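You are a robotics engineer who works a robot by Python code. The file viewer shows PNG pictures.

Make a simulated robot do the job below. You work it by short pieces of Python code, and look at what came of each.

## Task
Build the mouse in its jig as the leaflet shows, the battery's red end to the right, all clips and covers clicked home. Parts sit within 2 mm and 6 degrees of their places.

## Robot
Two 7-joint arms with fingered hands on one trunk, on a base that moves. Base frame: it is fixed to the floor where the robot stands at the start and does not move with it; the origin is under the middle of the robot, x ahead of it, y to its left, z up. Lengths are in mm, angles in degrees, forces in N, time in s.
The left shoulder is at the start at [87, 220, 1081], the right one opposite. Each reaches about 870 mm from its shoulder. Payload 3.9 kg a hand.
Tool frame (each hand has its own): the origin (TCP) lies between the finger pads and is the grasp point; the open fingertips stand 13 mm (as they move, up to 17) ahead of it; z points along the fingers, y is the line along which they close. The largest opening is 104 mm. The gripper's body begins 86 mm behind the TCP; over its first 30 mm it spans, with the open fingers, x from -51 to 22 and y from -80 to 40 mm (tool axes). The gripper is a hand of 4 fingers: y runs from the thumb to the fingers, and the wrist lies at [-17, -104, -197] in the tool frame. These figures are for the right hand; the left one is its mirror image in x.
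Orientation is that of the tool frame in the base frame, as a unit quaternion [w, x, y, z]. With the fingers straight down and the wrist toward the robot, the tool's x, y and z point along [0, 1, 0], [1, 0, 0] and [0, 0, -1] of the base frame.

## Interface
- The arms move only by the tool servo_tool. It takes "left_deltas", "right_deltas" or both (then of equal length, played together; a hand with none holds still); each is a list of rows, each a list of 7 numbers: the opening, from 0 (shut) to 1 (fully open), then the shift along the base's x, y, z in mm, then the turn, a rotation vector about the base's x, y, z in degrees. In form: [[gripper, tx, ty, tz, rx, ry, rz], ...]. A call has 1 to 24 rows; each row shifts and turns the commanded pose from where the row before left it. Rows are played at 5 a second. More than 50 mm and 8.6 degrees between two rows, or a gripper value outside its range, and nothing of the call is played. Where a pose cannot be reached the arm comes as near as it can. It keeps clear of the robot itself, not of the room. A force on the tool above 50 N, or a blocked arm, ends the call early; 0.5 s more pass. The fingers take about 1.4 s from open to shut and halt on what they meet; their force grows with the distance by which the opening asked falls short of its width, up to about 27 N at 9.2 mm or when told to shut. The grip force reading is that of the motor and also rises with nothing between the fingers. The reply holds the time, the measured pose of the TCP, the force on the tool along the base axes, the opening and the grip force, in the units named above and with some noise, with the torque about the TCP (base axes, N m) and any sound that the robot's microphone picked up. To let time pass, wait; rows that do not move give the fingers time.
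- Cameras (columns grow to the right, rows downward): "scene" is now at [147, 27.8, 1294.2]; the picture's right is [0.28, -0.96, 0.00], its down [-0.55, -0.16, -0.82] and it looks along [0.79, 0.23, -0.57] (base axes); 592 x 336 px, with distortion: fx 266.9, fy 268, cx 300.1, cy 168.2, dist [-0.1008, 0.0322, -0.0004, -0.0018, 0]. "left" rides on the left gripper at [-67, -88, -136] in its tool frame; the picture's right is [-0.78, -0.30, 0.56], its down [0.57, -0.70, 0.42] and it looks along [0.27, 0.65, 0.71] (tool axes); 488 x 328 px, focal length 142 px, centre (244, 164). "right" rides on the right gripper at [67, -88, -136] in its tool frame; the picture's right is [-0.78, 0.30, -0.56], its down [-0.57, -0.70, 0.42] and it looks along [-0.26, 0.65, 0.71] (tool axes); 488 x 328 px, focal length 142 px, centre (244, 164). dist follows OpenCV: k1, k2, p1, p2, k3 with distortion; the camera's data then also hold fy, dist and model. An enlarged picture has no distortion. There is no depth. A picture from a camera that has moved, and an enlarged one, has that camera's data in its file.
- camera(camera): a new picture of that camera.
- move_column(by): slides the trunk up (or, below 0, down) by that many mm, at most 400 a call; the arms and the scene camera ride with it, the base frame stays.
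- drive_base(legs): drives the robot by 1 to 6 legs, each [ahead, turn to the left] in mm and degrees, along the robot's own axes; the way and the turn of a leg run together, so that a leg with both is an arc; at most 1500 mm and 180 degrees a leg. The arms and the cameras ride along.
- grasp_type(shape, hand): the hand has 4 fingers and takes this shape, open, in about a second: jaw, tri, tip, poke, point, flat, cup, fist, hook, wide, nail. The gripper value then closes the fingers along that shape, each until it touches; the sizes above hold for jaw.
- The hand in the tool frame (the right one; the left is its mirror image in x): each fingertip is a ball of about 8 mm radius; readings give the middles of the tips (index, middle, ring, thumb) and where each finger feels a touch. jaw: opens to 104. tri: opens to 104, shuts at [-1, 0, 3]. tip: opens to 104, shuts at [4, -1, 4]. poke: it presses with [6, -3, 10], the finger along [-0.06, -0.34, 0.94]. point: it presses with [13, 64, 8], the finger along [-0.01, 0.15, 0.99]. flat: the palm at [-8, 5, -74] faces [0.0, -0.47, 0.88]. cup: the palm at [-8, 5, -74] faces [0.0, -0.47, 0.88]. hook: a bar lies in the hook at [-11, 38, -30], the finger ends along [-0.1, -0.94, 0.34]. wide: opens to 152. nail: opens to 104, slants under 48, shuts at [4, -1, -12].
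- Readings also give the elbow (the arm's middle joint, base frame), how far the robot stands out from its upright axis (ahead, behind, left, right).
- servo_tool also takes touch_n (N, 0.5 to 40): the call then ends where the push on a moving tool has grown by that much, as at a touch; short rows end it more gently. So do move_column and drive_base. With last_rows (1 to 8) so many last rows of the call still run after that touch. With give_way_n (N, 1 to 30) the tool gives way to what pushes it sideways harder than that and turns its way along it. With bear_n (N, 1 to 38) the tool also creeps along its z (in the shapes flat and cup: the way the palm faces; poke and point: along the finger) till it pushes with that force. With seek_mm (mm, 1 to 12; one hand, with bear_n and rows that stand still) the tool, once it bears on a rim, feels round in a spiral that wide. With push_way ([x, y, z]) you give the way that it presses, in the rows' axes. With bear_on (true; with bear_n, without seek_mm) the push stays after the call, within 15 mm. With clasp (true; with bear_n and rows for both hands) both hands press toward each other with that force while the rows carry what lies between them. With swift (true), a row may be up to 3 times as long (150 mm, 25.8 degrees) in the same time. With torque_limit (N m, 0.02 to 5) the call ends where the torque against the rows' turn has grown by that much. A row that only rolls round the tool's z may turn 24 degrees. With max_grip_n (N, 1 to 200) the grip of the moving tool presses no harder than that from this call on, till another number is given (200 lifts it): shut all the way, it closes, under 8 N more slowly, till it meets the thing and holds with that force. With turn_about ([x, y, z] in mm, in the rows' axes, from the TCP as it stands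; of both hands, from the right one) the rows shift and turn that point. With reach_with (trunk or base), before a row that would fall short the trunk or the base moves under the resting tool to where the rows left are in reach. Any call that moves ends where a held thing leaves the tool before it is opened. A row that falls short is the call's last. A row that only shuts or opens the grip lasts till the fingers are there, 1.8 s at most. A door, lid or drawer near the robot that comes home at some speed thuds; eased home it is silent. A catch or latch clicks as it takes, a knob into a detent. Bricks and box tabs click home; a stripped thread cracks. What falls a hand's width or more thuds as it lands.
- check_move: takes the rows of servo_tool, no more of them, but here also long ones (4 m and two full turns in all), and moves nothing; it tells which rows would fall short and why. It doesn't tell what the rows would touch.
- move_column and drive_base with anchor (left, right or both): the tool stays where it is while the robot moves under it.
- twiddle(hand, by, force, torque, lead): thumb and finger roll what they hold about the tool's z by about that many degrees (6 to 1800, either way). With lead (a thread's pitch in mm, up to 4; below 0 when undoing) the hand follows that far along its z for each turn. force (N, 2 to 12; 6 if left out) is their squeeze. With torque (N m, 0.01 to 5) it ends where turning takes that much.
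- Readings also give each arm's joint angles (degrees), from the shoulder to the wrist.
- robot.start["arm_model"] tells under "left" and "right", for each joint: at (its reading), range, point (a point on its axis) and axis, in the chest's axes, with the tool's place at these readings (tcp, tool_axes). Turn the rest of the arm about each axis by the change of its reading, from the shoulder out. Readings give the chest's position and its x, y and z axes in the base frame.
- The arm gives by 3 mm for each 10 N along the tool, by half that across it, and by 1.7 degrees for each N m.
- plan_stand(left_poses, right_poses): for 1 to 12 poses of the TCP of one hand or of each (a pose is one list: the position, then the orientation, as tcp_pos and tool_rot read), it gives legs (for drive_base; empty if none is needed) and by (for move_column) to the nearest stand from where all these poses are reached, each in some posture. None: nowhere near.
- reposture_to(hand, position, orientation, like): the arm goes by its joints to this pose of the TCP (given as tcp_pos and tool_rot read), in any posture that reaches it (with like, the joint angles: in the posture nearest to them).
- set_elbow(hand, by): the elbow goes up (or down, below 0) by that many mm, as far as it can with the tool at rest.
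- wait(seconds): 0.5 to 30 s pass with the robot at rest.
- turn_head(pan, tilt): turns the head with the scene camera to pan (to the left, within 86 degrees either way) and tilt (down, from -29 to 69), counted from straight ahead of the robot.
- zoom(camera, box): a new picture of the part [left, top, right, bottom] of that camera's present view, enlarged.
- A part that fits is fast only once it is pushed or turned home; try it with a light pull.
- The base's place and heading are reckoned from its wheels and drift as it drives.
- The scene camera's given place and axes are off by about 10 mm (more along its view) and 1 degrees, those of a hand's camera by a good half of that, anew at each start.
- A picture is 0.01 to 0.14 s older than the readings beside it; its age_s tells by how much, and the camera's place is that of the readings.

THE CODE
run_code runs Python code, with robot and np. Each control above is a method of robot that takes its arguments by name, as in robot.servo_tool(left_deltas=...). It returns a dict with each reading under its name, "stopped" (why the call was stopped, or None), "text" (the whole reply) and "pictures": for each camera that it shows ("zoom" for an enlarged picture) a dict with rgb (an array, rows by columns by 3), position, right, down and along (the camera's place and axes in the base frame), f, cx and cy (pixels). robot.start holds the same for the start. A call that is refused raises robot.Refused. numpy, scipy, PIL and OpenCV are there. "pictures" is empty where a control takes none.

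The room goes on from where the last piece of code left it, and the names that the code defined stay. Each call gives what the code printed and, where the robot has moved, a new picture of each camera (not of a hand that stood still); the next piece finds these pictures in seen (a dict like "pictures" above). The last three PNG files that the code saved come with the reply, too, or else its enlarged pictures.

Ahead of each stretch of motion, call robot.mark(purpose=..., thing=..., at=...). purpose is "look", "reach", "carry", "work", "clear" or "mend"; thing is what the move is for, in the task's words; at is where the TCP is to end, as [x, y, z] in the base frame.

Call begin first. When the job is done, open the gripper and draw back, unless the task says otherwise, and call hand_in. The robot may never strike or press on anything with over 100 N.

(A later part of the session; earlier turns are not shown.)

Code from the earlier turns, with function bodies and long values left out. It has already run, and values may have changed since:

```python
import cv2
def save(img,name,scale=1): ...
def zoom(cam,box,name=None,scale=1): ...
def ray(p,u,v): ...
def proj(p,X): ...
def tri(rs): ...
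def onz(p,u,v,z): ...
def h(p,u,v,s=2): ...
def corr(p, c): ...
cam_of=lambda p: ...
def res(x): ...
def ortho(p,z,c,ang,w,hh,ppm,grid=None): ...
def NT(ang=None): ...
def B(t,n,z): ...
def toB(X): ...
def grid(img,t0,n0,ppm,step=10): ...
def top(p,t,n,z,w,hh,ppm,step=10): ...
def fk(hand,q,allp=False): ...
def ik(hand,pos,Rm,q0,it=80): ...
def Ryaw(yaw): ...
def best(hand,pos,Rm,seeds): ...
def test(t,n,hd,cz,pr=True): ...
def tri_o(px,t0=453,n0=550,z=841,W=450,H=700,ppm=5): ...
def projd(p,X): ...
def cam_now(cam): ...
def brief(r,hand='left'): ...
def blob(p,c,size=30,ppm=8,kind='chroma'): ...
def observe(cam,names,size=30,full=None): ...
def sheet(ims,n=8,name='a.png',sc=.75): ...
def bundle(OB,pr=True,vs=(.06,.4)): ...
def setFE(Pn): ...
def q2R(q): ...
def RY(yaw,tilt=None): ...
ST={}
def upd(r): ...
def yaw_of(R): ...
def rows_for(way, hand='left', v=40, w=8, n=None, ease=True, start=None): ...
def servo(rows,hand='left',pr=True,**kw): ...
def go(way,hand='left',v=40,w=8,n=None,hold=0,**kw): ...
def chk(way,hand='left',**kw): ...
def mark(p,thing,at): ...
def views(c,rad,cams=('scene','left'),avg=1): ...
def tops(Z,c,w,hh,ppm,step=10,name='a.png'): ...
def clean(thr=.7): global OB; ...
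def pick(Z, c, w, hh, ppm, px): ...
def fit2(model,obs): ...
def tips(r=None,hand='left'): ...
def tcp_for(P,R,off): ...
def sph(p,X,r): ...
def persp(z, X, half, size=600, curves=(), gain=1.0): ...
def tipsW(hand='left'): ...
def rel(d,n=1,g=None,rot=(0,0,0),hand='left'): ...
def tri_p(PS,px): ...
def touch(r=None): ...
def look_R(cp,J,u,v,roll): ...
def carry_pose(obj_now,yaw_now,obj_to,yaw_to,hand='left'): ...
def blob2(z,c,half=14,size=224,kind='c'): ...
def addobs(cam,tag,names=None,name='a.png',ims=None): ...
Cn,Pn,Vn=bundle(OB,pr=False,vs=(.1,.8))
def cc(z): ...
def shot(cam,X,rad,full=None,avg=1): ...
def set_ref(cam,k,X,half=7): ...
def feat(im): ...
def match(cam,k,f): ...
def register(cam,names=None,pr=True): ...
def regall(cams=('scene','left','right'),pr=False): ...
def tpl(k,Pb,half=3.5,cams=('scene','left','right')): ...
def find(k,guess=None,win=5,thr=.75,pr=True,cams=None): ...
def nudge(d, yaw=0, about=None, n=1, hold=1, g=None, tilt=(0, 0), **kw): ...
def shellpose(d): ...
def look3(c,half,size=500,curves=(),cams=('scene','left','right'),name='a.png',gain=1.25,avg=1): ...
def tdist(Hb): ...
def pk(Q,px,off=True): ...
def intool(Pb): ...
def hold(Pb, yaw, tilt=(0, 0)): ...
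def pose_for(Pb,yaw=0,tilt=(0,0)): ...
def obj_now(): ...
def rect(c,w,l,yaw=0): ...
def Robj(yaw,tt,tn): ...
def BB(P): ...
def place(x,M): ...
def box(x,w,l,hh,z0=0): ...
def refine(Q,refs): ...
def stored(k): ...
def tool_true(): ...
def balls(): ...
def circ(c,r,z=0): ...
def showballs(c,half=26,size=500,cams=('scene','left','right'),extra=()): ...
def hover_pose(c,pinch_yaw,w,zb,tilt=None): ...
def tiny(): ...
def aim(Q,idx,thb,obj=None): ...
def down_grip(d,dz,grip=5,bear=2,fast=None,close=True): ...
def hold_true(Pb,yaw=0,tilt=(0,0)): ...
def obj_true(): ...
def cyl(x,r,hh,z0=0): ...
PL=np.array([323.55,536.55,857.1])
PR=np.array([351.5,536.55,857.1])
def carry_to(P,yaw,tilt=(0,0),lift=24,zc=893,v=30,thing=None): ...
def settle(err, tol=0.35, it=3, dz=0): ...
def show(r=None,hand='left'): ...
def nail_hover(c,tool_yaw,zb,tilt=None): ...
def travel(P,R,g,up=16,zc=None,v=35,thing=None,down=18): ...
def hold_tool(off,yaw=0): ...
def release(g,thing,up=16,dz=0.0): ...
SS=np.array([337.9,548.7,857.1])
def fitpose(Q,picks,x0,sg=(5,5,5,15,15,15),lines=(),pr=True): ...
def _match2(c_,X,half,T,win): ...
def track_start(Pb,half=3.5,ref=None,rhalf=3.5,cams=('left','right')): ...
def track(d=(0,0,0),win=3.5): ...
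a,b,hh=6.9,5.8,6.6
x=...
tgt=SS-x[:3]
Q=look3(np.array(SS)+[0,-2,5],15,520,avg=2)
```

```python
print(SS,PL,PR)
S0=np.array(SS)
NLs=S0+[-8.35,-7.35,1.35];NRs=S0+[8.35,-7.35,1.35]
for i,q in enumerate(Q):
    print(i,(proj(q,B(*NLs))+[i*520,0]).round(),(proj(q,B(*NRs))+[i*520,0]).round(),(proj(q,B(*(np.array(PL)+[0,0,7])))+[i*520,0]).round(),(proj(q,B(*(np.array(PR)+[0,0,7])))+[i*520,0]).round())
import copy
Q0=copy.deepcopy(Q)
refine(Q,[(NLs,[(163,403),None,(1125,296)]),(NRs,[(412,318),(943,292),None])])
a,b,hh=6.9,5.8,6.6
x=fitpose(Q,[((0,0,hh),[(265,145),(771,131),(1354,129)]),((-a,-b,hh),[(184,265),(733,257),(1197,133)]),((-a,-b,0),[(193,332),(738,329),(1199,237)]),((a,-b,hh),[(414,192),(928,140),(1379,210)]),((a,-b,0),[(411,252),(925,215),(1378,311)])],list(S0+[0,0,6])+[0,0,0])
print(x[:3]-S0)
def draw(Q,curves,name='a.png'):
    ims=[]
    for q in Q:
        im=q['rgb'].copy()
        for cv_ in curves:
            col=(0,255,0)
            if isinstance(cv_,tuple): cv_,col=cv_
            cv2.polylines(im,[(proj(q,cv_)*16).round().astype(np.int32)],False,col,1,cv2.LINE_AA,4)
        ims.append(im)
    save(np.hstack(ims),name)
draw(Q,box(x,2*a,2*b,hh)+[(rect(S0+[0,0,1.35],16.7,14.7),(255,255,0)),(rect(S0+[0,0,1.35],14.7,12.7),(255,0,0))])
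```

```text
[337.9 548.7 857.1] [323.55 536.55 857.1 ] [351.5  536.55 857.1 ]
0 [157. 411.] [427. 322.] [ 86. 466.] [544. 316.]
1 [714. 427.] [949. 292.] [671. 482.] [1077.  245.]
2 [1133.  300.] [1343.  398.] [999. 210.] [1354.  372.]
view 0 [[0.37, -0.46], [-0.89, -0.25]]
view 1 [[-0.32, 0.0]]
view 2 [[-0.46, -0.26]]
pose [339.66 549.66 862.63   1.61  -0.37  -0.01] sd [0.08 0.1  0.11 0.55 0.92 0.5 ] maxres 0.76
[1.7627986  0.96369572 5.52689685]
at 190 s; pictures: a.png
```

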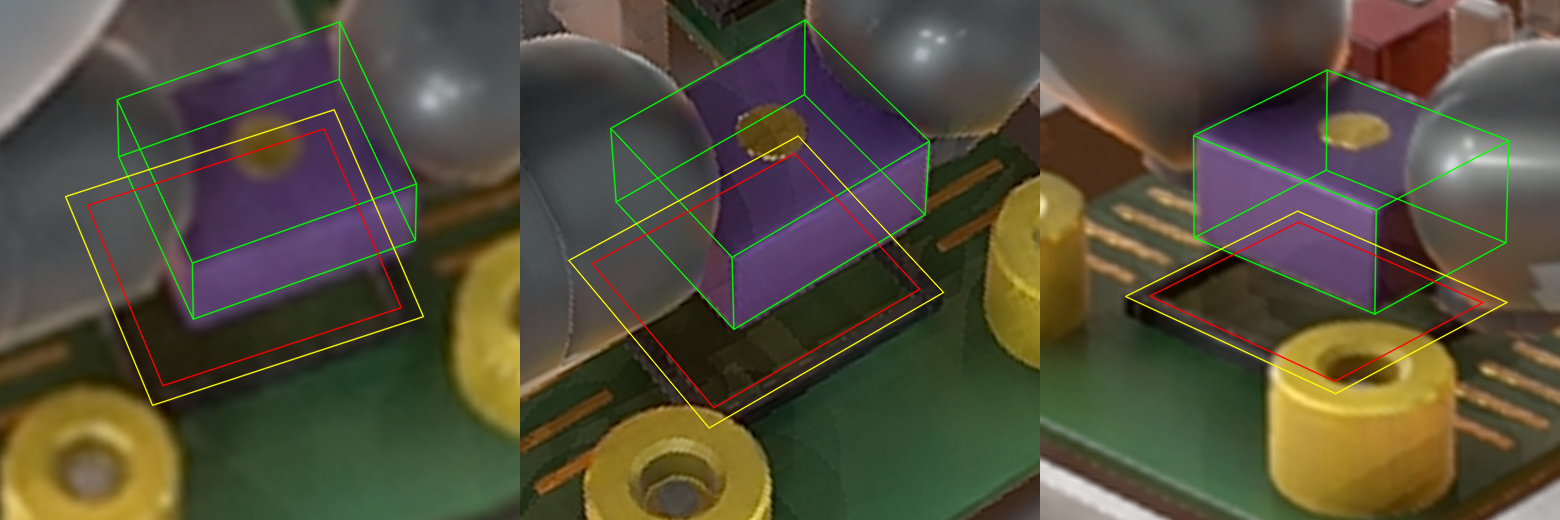

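```python
hold(x[:3],x[3])
track_start(x[:3]+[0,0,hh],half=3,ref=None,cams=('scene','left','right'))
mark('carry','sensor',ST['left'][0]+B(-1.7,-1,-5.5))
r=nudge((-1.7,-1.0,-2.6),yaw=-1,about=x[:3],n=2)
d=track((-1.7,-1,-2.6));print(d,x[:3]+d-S0)
Q=look3(S0+[0,-2,4],15,520,avg=2,name=None)
x1=np.r_[x[:3]+d,x[3]-1,0,0]
draw(Q,box(x1,2*a,2*b,hh)[:1]+[(rect(S0+[0,0,1.35],16.7,14.7),(255,255,0))])
```

```text
t190.9 tcp [340.8 553.9 856.8] yaw -71.9 tilt [-0.1  0.1] F [-0.7  0.9  0.4] w 8.0 g 5.2 cz 1270.2  
   asked [-1.59 -1.06 -2.6 ] read [-2.23 -1.92 -2.7 ]
   track [0.97, 0.95, 0.98] e 0.06 [-1.43775152 -1.27870093 -2.2755986 ] [ 0.32504708 -0.31500521  3.25129825]
at 191 s; pictures: scene, a.png
```

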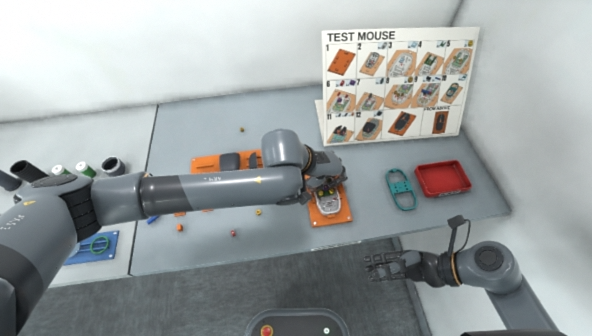

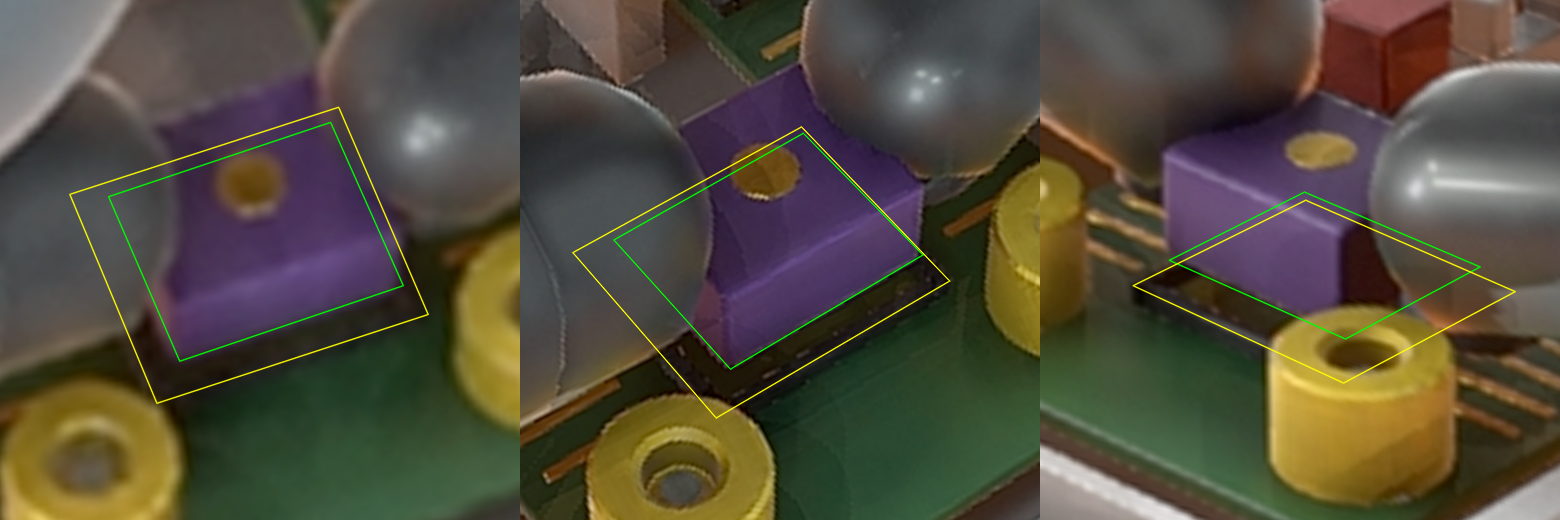

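```python
mark('carry','sensor',ST['left'][0]+B(-.2,.2,-3.5))
r=servo(rel((-.2,.25,-1),1)+rel((0,0,-4.2),6),touch_n=3);touch();print(r['text'][-300:] if 'heard' in r['text'] else '')
d=track((-.2,.2,-2.2));print(d,x[:3]+d-S0)
Q=look3(S0+[0,-2,4],15,520,avg=2)
```

```text
t192.8 tcp [340.5 553.5 854. ] yaw -71.8 tilt [-0.1  0.1] F [0.5 0.3 1. ] w 7.9 g 5.1 cz 1270.2 STOP stopped in row 7 (left hand): the force on the tool changed by as much as w 
['left_touch: [[-5.2, 4.0, -9.0], -, -, [-1.8, -8.8, -10.0]]']

   track [0.97, 0.96, 0.98] e 0.13 [-1.62776461 -1.54409338 -4.04785302] [ 0.13503399 -0.58039766  1.47904383]
at 193 s; pictures: scene, a.png
```

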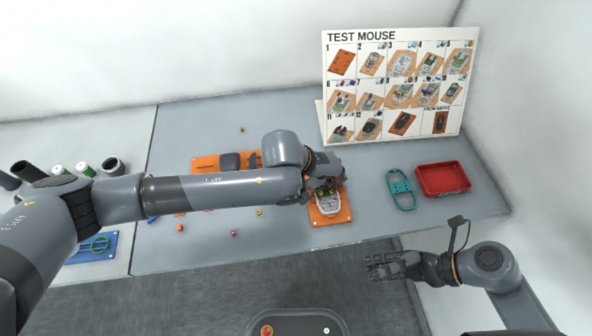

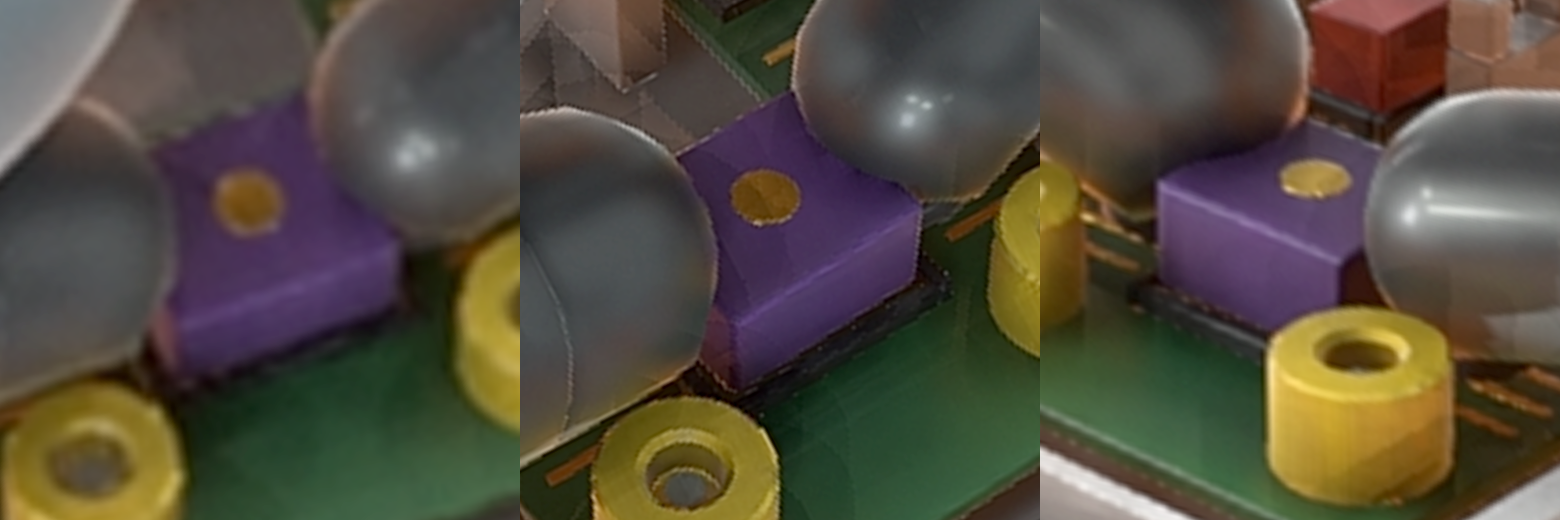

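```python
mark('work','sensor',ST['left'][0]+B(0,.4,-1.5))
r=servo(rel((0,.5,-.4),1)+rel((0,0,-4.2),7),touch_n=7);touch()
def heard(r):
    import re
    print('HEARD:',[l for l in r['text'].split('\n') if 'heard' in l])
heard(r)
d=track((0,.3,-.8));print(d,x[:3]+d-S0)
Q=look3(S0+[0,-2,4],15,520,avg=2)
```

```text
t195.1 tcp [340.5 553.9 853.8] yaw -71.8 tilt [-0.1  0.1] F [0.3 0.3 2.7] w 8.3 g 4.8 cz 1270.1 STOP stopped in row 8 (left hand): the force on the tool changed by as much as w 
['left_touch: [[-5.8, 4.1, -8.9], -, -, [-2.8, -8.6, -10.7]]']
HEARD: []
   track [0.97, 0.96, 0.98] e 0.11 [-1.72258884 -1.10879245 -4.11372621] [ 0.04020976 -0.14509674  1.41317064]
at 195 s; pictures: scene, a.png
```

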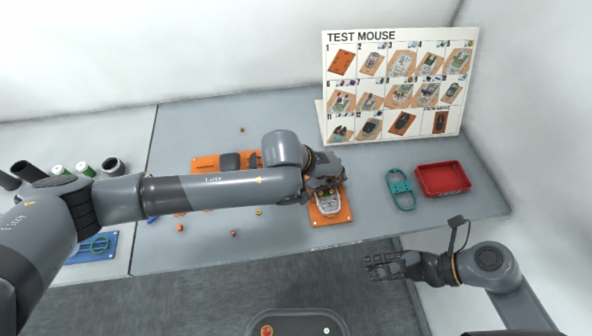

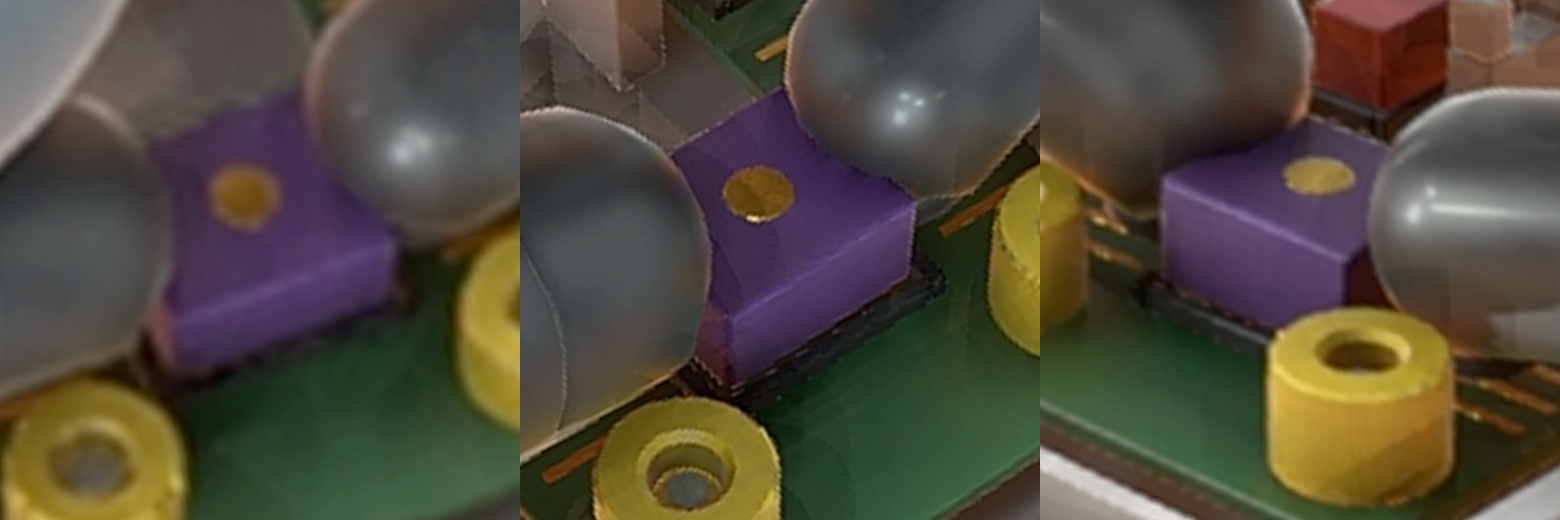

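```python
r=servo(rel((0,0,0),9),bear_n=12);touch();heard(r);print(r['text'][:900])
d=track((0,0,-.8));print(d,x[:3]+d-S0)
Q=look3(S0+[0,-2,4],15,520,avg=2)
```

```text
t197.0 tcp [340.6 555.1 853.1] yaw -71.9 tilt [0.3 0.2] F [-1.3  0.6 12.1] w 9.8 g 4.7 cz 1270.0  
['left_mean force: [-1.12, 1.0, 10.43]', 'left_touch: [[-6.0, 4.1, -8.6], -, -, [-5.0, -9.9, -7.1]]']
HEARD: []
t: 197.0
left_tcp_pos: [644.9, 91.0, 853.1]
left_tool_rot: [0.002, 0.876, 0.482, 0.002]
left_force: [-0.4, 1.4, 12.1]
left_mean force: [-1.12, 1.0, 10.43]
left_moment: [-0.04, 0.01, -0.02]
left_width: 9.8
left_grasp_force: 4.7
left_shape: nail
left_fingertips: [[-8.5, 9.4, -12.3], [10.2, -1.8, -56.0], [30.2, -5.2, -63.0], [-1.1, -16.2, -13.9]]
left_touch: [[-6.0, 4.1, -8.6], -, -, [-5.0, -9.9, -7.1]]
left_joint angles: [45.0, 34.7, -76.5, 105.5, 37.5, -45.7, 22.5]
left_elbow: [278.8, 355.8, 1107.2]
right_tcp_pos: [512.2, -92.2, 869.1]
right_tool_rot: [-0.638, 0.667, 0.371, -0.098]
right_force: [0.2, 0.1, -0.2]
right_mean force: [-0.08, 0.25, 0.08]
right_moment: [-0.01, 0.0, 0.04]
right_width: 103.5
right_grasp_force: 0.0
right_shape: jaw
right_fingertips: [[12.2, 59.6, 3.5], [-11.1, 60.1, 4.0], [-35.3, 59.9, -0.5], [0.3, -60.6, 0.9]]
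right_joint angles: [-41.5, 33.6, 2.5, 113.4, -98.0, 7
   track [0.96, 0.95, 0.96] e 0.12 [-1.19385224 -1.06623827 -4.32766633] [ 0.56894636 -0.10254255  1.19923052]
at 197 s; pictures: scene, a.png
```

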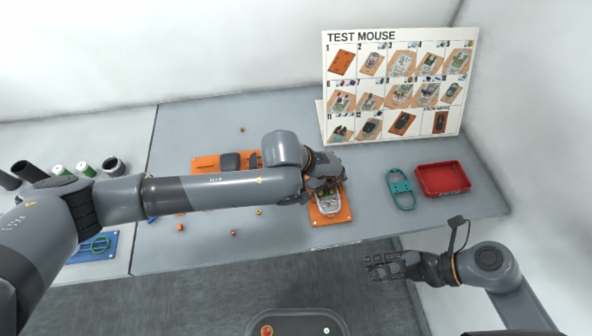

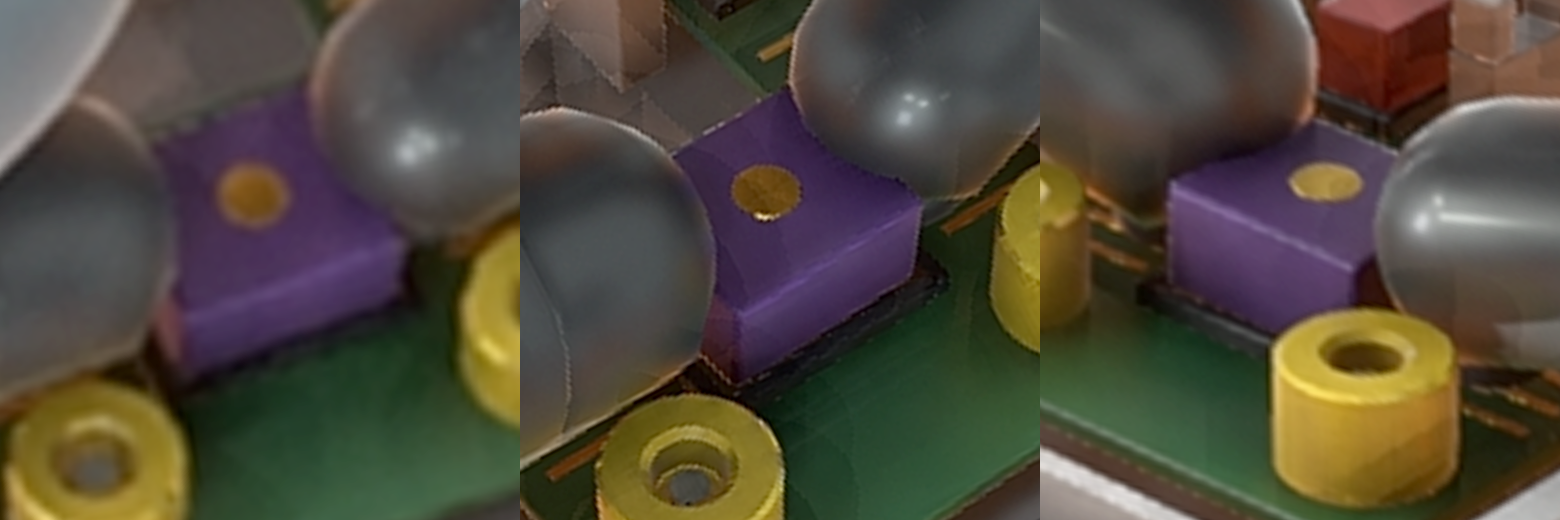

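```python
mark('work','sensor',ST['left'][0]+[0,0,6])
r=servo(rel((0,0,3),1)+rel((0,0,0),1,g=.15)+rel((0,0,9.5),2,g=.15)+rel((0,0,0),1,g=0.0));tips();touch()
d=track((0,0,0));print(d, None if d is None else x[:3]+d-S0)
Q=look3(S0+[0,-2,8],18,520,avg=1)
```

```text
t199.6 tcp [341.2 554.4 859.9] yaw -71.8 tilt [-0.1  0.2] F [0.3 0.3 0.2] w 7.2 g 5.2 cz 1269.4  
tool idx [ -8.5   9.4 -12.3] thb [ -0.7 -15.3 -13.3] | idx [352.8 549.2 872.2] thb [326.9 548.8 873.2] mid [339.87 549.01 872.68] pinch yaw -89.3
['left_touch: [[-3.0, 3.9, -4.8], -, -, [-2.0, -10.2, -4.6]]']
   track [0.81, 0.88, 0.93] e 0.15 [-1.65552621 -1.38817608 -3.76689174] [ 0.10727239 -0.42448037  1.76000511]
at 200 s; pictures: scene, left, a.png
```

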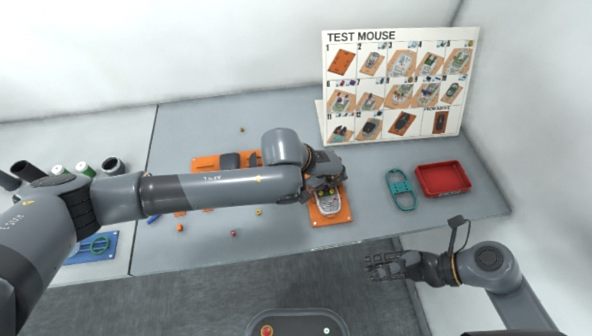

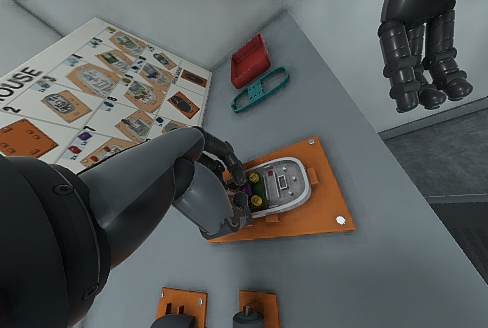

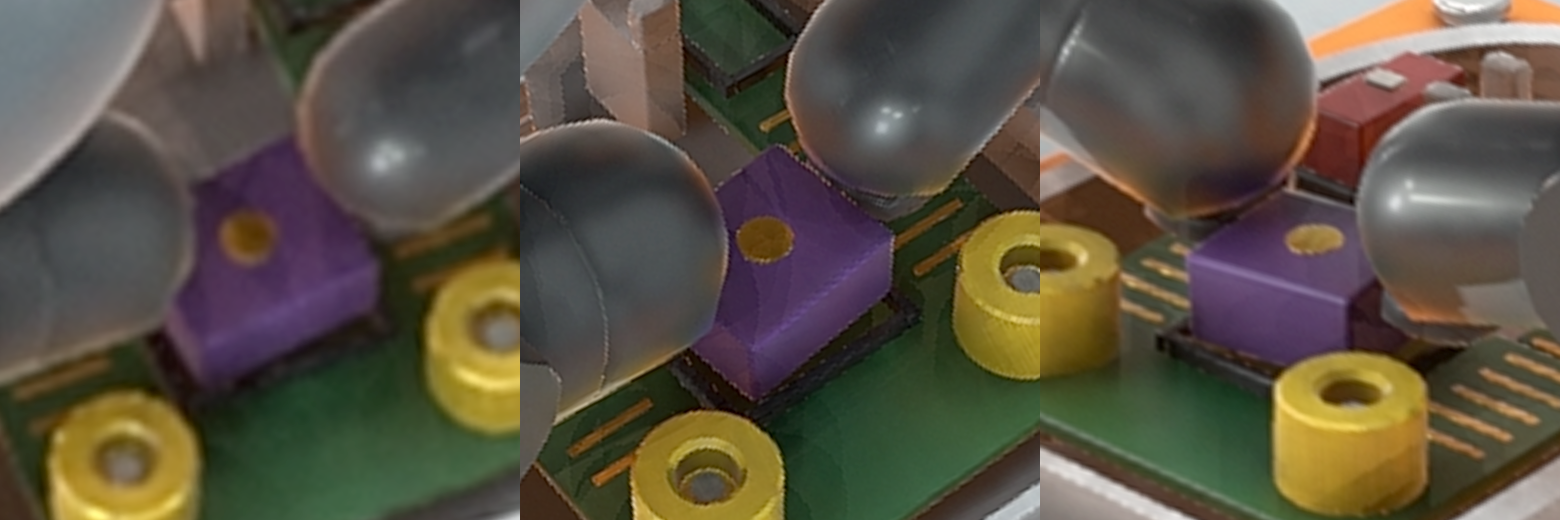

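```python
regall()
Q=look3(S0+[0,-1,5],13,520,avg=3)
for i,q in enumerate(Q):
    print(i,(proj(q,B(*NLs))+[i*520,0]).round(),(proj(q,B(*NRs))+[i*520,0]).round())
```

```text
0 [147. 451.] [460. 348.]
1 [718. 467.] [986. 308.]
2 [1093.  314.] [1336.  426.]
at 200 s; pictures: a.png
```

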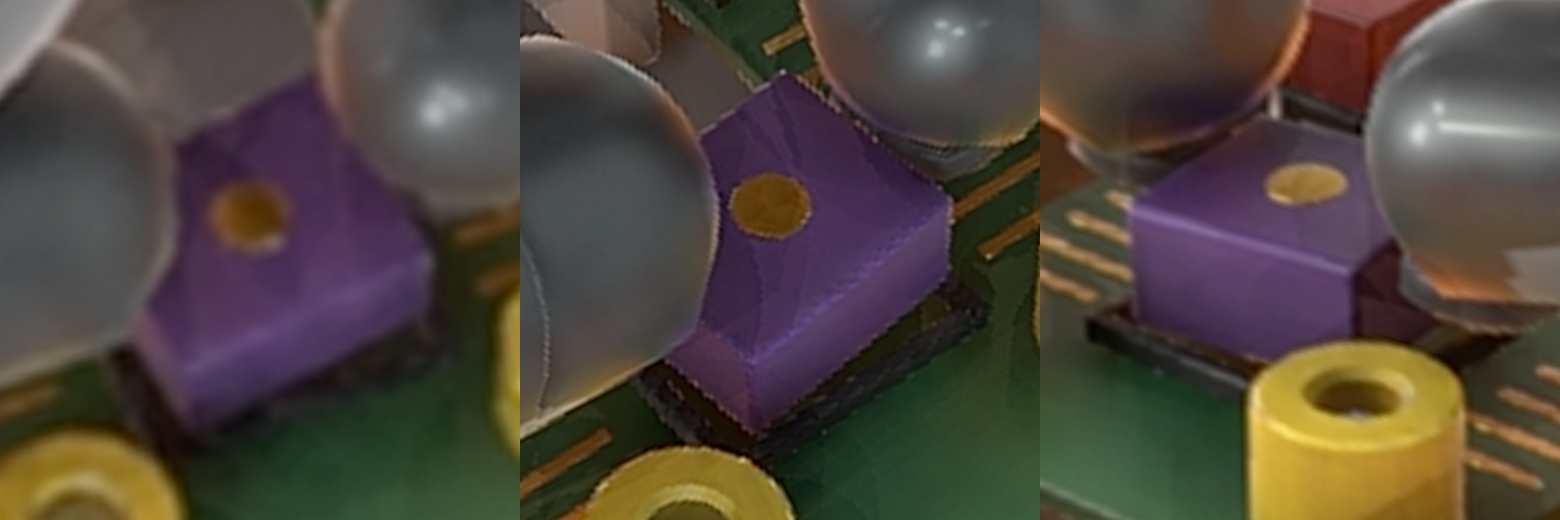

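```python
Q0=copy.deepcopy(Q)
refine(Q,[(NLs,[None,None,(1087,316)]),(NRs,[(447,346),(989,311),None])])
x2=fitpose(Q,[((0,0,hh),[(250,216),(771,206),(1306,184)]),((-a,-b,hh),[(188,372),(752,365),(1132,208)]),((-a,-b,0),[(196,432),(757,437),(1135,320)]),((a,-b,hh),[(428,258),(951,197),(1353,275)]),((a,-b,0),[(428,318),(948,280),None]),((a,b,hh),[None,(783,72),None]),((-a,b,hh),[None,None,(1262,120)])],list(S0+[0,0,2])+[8,0,0])
print(x2[:3]-S0)
draw(Q,box(x2,2*a,2*b,hh)+[(rect(S0+[0,0,1.35],16.7,14.7),(255,255,0)),(rect(S0+[0,0,1.35],14.7,12.7),(255,0,0))])
```

```text
view 0 [[-0.66, -0.12]]
view 1 [[0.13, 0.15]]
view 2 [[-0.31, 0.11]]
pose [338.13 548.46 858.92   8.29   0.63  -1.23] sd [0.08 0.09 0.08 0.49 0.66 0.55] maxres 0.78
[ 0.23252411 -0.24274563  1.82480351]
at 200 s; pictures: a.png
```

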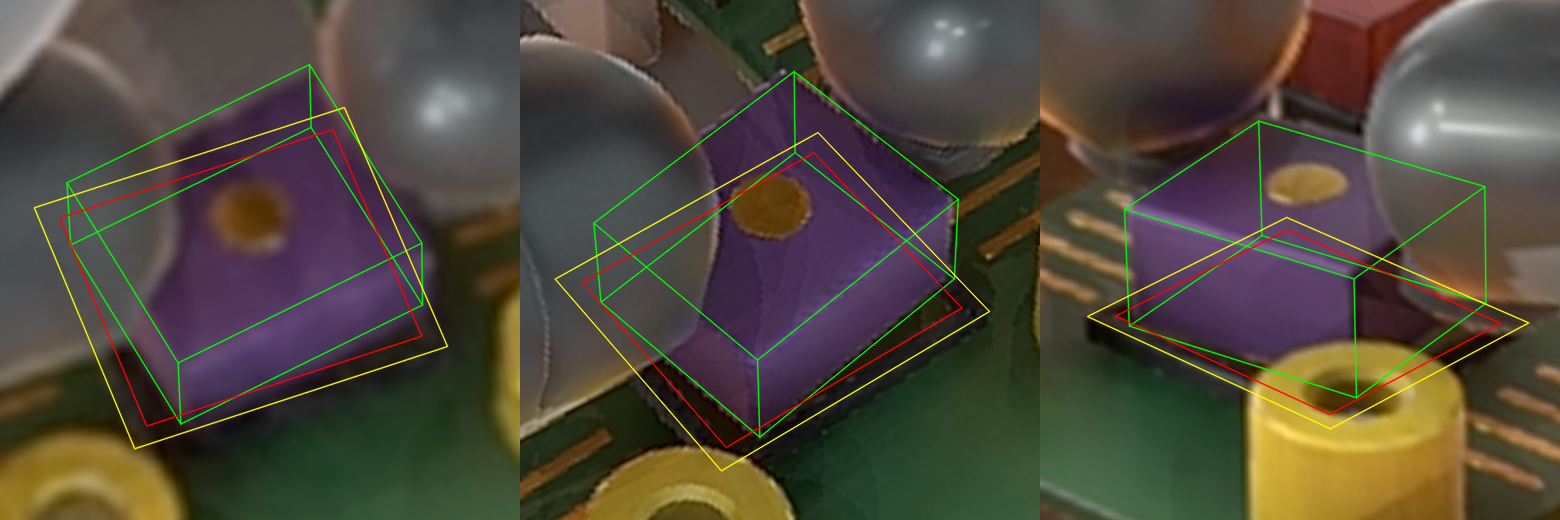

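```python
mark('mend','sensor',ST['left'][0])
track_start(x2[:3]+[0,0,hh],half=2.5,cams=('scene','left','right'))
r=nudge((-.2,.25,0.2),yaw=-8.0,about=x2[:3],n=2);touch()
d=track((0,0,0));print(d,x2[:3]+d-S0)
Q=look3(S0+[0,-1,5],13,520,avg=3)
```

```text
t200.4 tcp [341.6 554.4 860. ] yaw -80.0 tilt [0.1 0.2] F [ 0.1 -1.1  0.7] w 6.2 g 4.9 cz 1269.4  
   asked [ 0.59 -0.24  0.2 ] read [0.42 0.04 0.1 ]
['left_touch: [[-3.2, 3.3, -3.7], -, -, [-1.9, -10.3, -4.9]]']
   track [0.87, 0.95, 0.71] e 0.11 [-0.42847445  0.15443616 -0.41347692] [-0.19595035 -0.08830947  1.4113266 ]
at 200 s; pictures: scene, left, a.png
```

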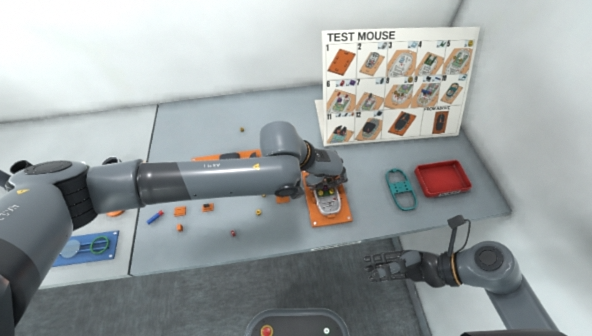

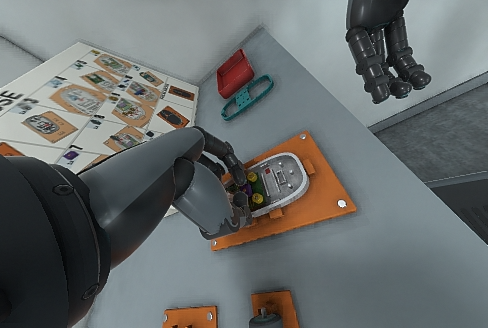

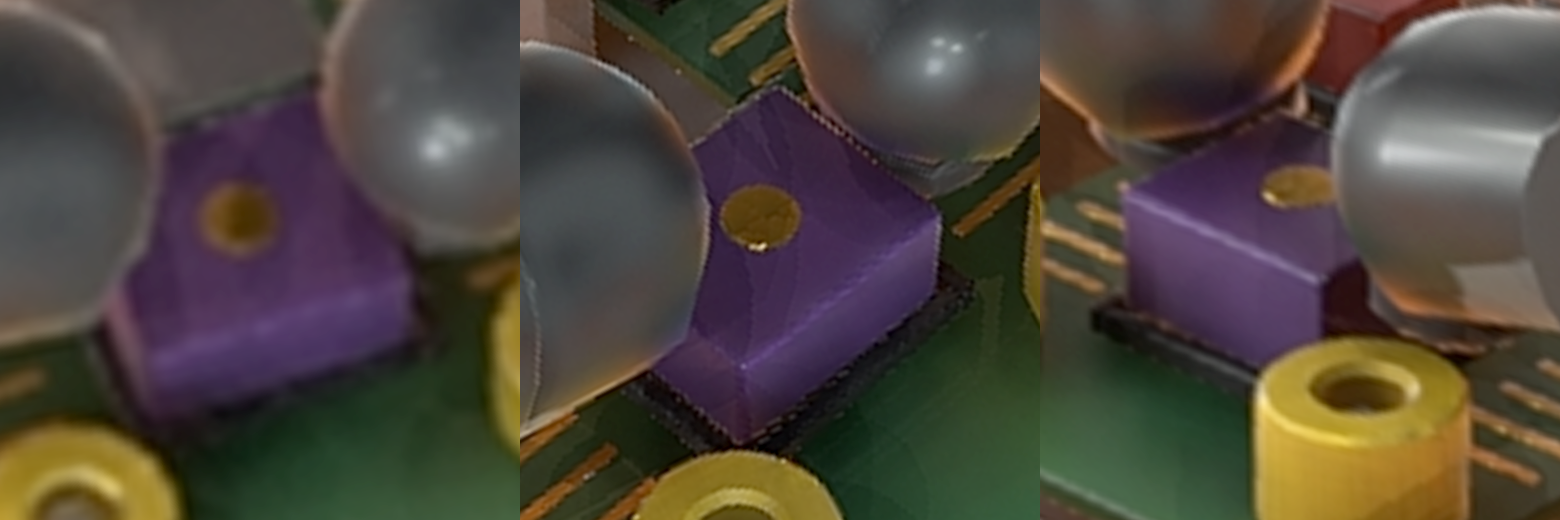

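```python
mark('work','sensor',ST['left'][0]+[0,0,-3])
r=servo(rel((0,0,-6),10),touch_n=8);touch();heard(r)
d=track((0,0,-.8));print(d,x2[:3]+d-S0)
Q=look3(S0+[0,-1,5],13,520,avg=3)
```

```text
t202.9 tcp [341.7 555.1 857.4] yaw -79.9 tilt [0.1 0.3] F [-0.5 -0.4  7.6] w 7.5 g 5.3 cz 1269.8  ['heard: snap']
['left_touch: [[-2.9, 3.7, -5.0], -, -, [-2.2, -10.2, -4.6]]']
HEARD: ['heard: snap']
   track [0.93, 0.87, 0.69] e 0.07 [-0.33362262  0.52643232 -1.74996544] [-0.10109852  0.28368669  0.07483807]
at 203 s; pictures: scene, a.png
```

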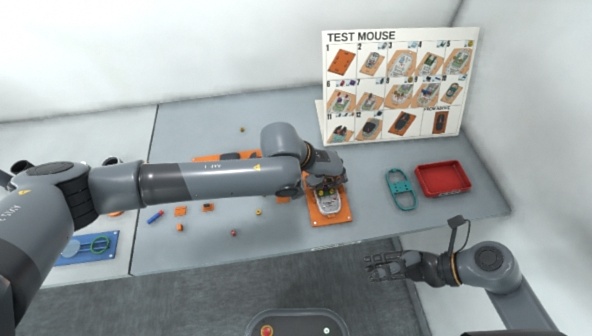

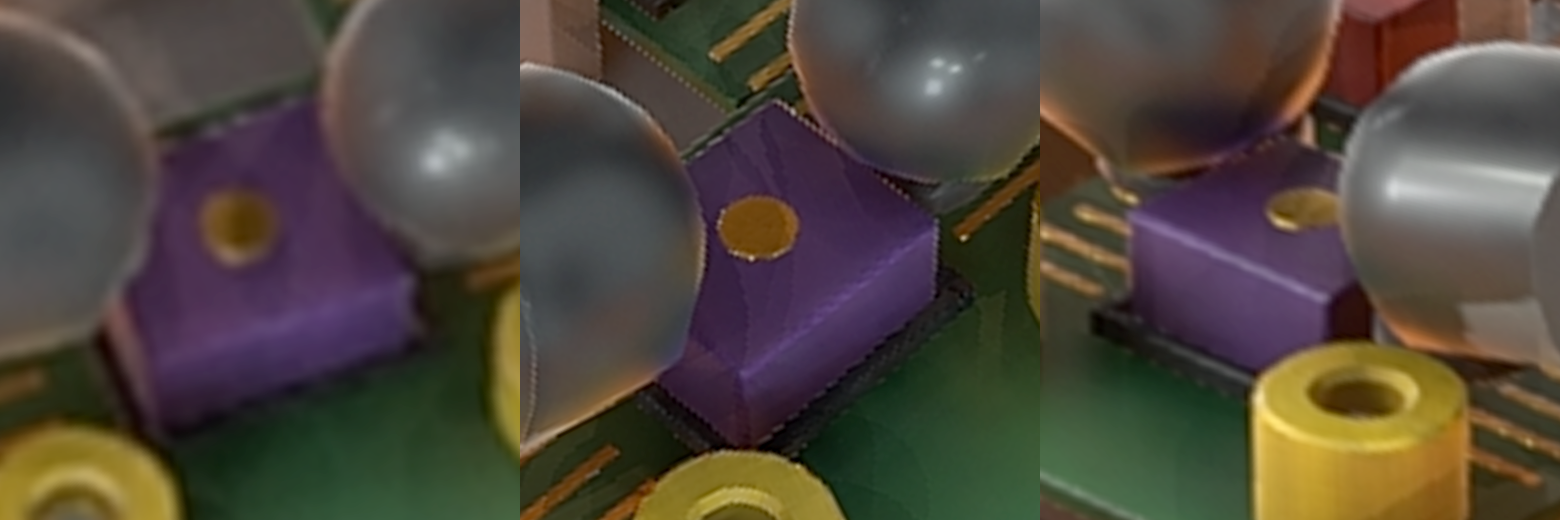

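```python
print(Pn['sw1'] if 'sw1' in Pn else None, toB(Pn['sw1']))
sw=np.array([100.3,471.9,841.1])
r=release(.17,'sensor',dz=1.5)
P,R=nail_hover(sw,32.5,841.1+9+13)
p0,R0=ST['left']
print(chk([(p0+[0,0,30],R0,None),(P+[0,0,30],R,None),(P,R,None)]))
r=travel(P,R,.17,thing='red switch');tips();touch()
```

```text
[427.73310412 223.41198073 844.12233049] [100.17592184 472.05222823 844.12233049]
t204.3 tcp [342.1 554.9 854.6] yaw -79.9 tilt [0.1 0.2] F [0. 1. 1.] w 18.6 g 0.2 cz 1269.8  
24 every row is in reach
left fingertips at the last pose, as now bent (base frame): [[438.0, 240.0, 863.0], [413.0, 228.0, 901.0], [394.0, 230.0, 908.0], [419.0, 210.0, 864.0]]
None
t208.8 tcp [ 95.3 471.3 851.5] yaw 32.4 tilt [0.3 0.3] F [0.1 0.2 0.4] w 19.1 g 0.2 cz 1269.5  
tool idx [ -8.9  16.2 -11.8] thb [ -0.3 -17.  -12.4] | idx [ 94.1 489.7 863.4] thb [104.6 457.1 863.9] mid [ 99.35 473.41 863.64] pinch yaw 17.9
[]
at 209 s; pictures: scene, left
```

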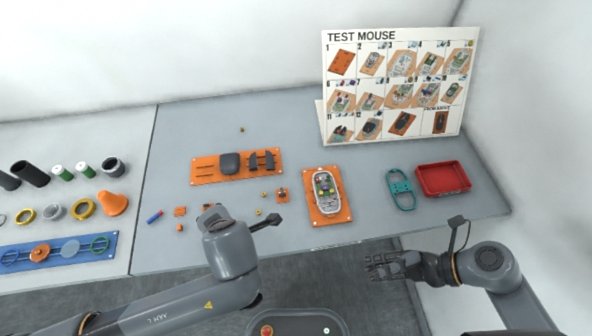

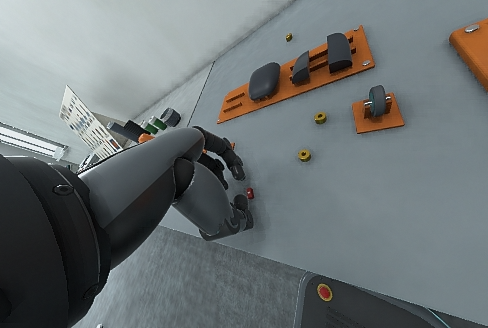

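```python
register('scene');register('right');register('left',['w1','w2','w3','sw1','tFR','tNR','jNL'])
Q=look3(sw+[0,0,12],26,600,cams=('left','right'),avg=2,name='a.png')
Q2=look3(np.array([338,560,860]),34,600,cams=('scene','right','left'),avg=2,name='b.png')
```

```text
scene ['jNL', 'jNR'] max res 0.01 d [-0.    0.   -0.    0.    0.04 -0.03]
right ['jNL', 'jNR', 'jFR'] max res 0.05 d [ 0.03  0.03 -0.08 -0.38 -0.65  1.43]
left ['w1', 'w2', 'w3', 'sw1', 'tNR'] max res 0.16 d [ 0.03  0.04  0.03 -2.37 -1.08  0.83]
at 209 s; pictures: a.png, b.png
```

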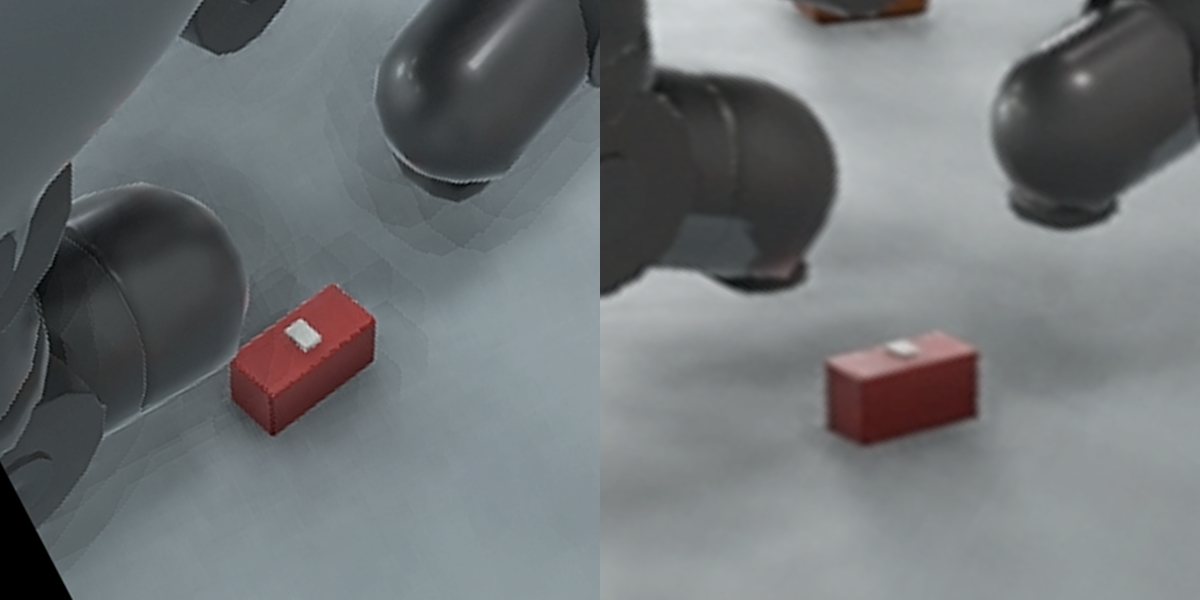

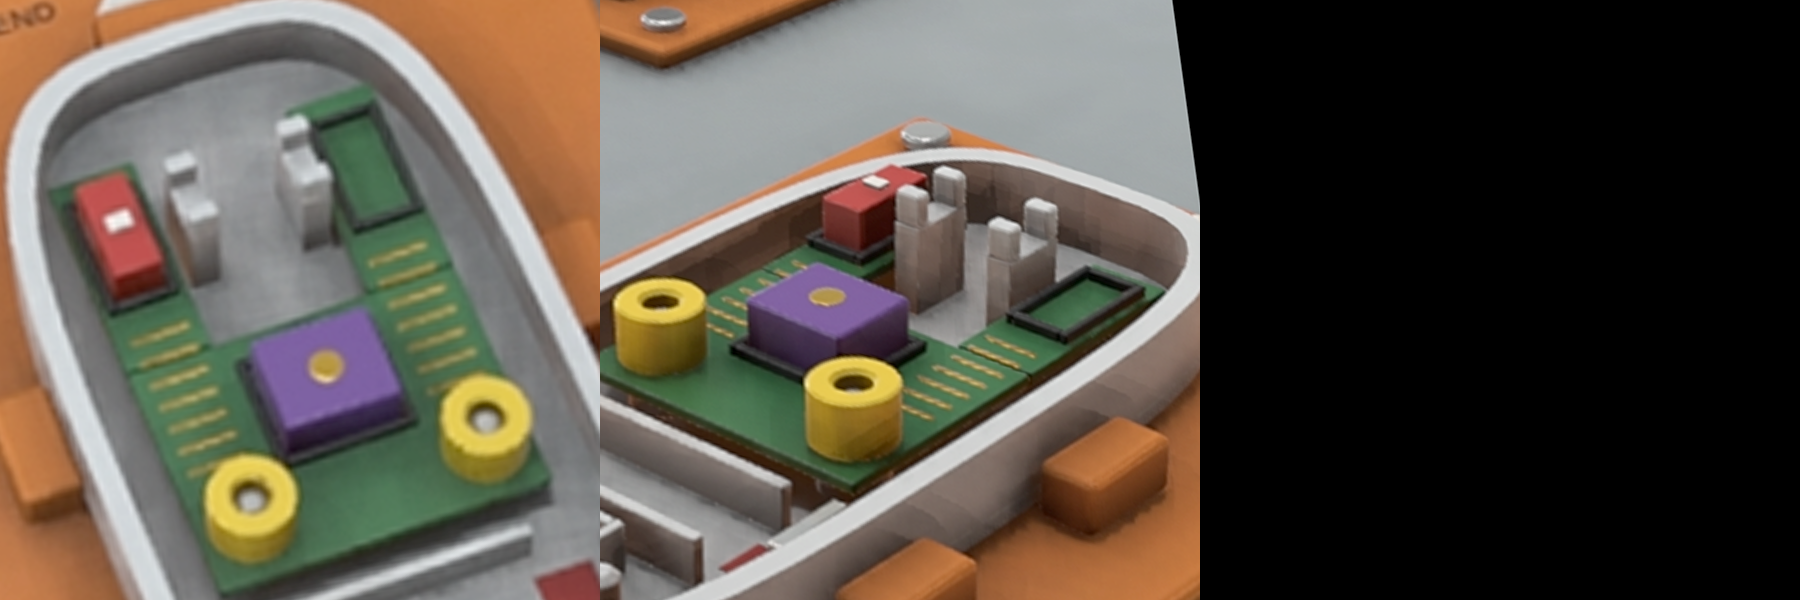

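```python
m=aim(Q,[(455,103),(1070,129)],[(159,274),(747,170)])
C=[pk(Q,p) for p in [[(231,364),(826,361)],[(270,395),(862,380)],[(375,318),(979,352)],[(335,285),(938,331)],[(232,400),(829,426)],[(273,435),(865,444)],[(374,360),(977,415)],[(303,334),(901,348)]]]
for c in C: print(c)
sa,sb,sh=2.9,6.4,6.0
xs=fitpose(Q,[((-sa,-sb,sh),[(231,364),(826,361)]),((sa,-sb,sh),[(270,395),(862,380)]),((sa,sb,sh),[(375,318),(979,352)]),((-sa,sb,sh),[(335,285),(938,331)]),((-sa,-sb,0),[(232,400),(829,426)]),((sa,-sb,0),[(273,435),(865,444)]),((sa,sb,0),[(374,360),(977,415)])],list(sw)+[20,0,0],sg=(5,5,5,15,.5,.5))
print(xs[:3]-m)
draw(Q,box(xs,2*sa,2*sb,sh))
```

```text
idx [ 94.25 488.81 865.36] 0.24 thb [103.71 458.07 867.13] 0.51 mid [ 98.98 473.44 866.24] yaw 17.1 gap 17.5 | vs reading [-0.4  0.   2.6] true tool [ -9.8  13.3 -12.6] [ -1.4 -17.7 -14.5]
(array([101.34, 464.99, 848.5 ]), 0.01)
(array([105.3 , 467.12, 847.92]), 0.01)
(array([100.94, 478.86, 847.88]), 0.01)
(array([ 96.67, 476.55, 848.62]), 0.18)
(array([100.92, 465.2 , 842.33]), 0.13)
(array([105.7 , 467.22, 842.19]), 0.06)
(array([101.48, 478.63, 842.26]), 0.07)
(array([100.91, 471.88, 848.9 ]), 0.06)
pose [101.03 471.88 842.22  21.97  -0.3   -0.3 ] sd [0.12 0.06 0.08 0.49 0.36 0.45] maxres 0.50
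[  2.04865657  -1.55659401 -24.02724028]
at 209 s; pictures: a.png
```

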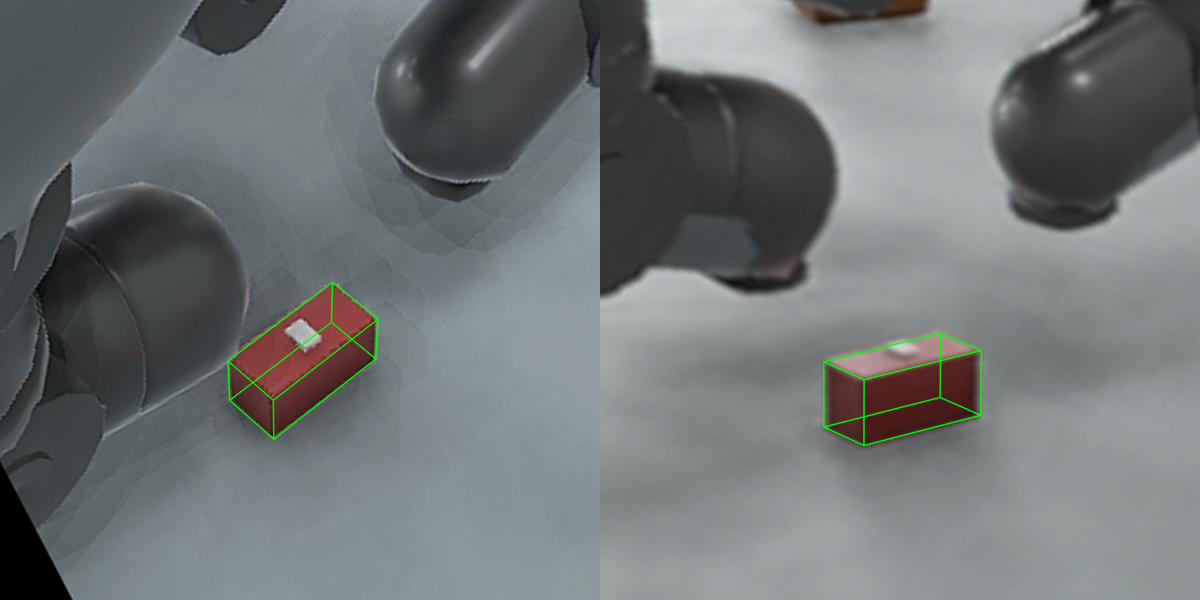

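```python
mark('reach','red switch',ST['left'][0]+B(2.05,-1.56,-13))
r=servo(rel((2.05,-1.56,-6),2)+rel((0,0,-7),3)+rel((0,0,0),1),touch_n=2);tips();touch()
register('right',pr=False);register('left',['w1','w2','w3','sw1','tFR','tNR','jNL'])
Q=look3(sw+[0,0,8],22,600,cams=('left','right'),avg=2,name='a.png')
```

```text
t210.4 tcp [ 97.9 470.2 839. ] yaw 32.5 tilt [0.3 0.1] F [-0.6 -0.4 -0.6] w 19.1 g 0.0 cz 1269.5  
tool idx [ -8.9  16.2 -11.8] thb [ -0.3 -17.  -12.4] | idx [ 96.6 488.6 850.8] thb [107.2 456.  851.4] mid [101.88 472.27 851.13] pinch yaw 18.0
[]
left ['w1', 'w2', 'w3', 'sw1', 'tNR'] max res 0.24 d [ 0.04  0.04  0.   -3.19 -1.49  2.3 ]
at 210 s; pictures: scene, left, a.png
```

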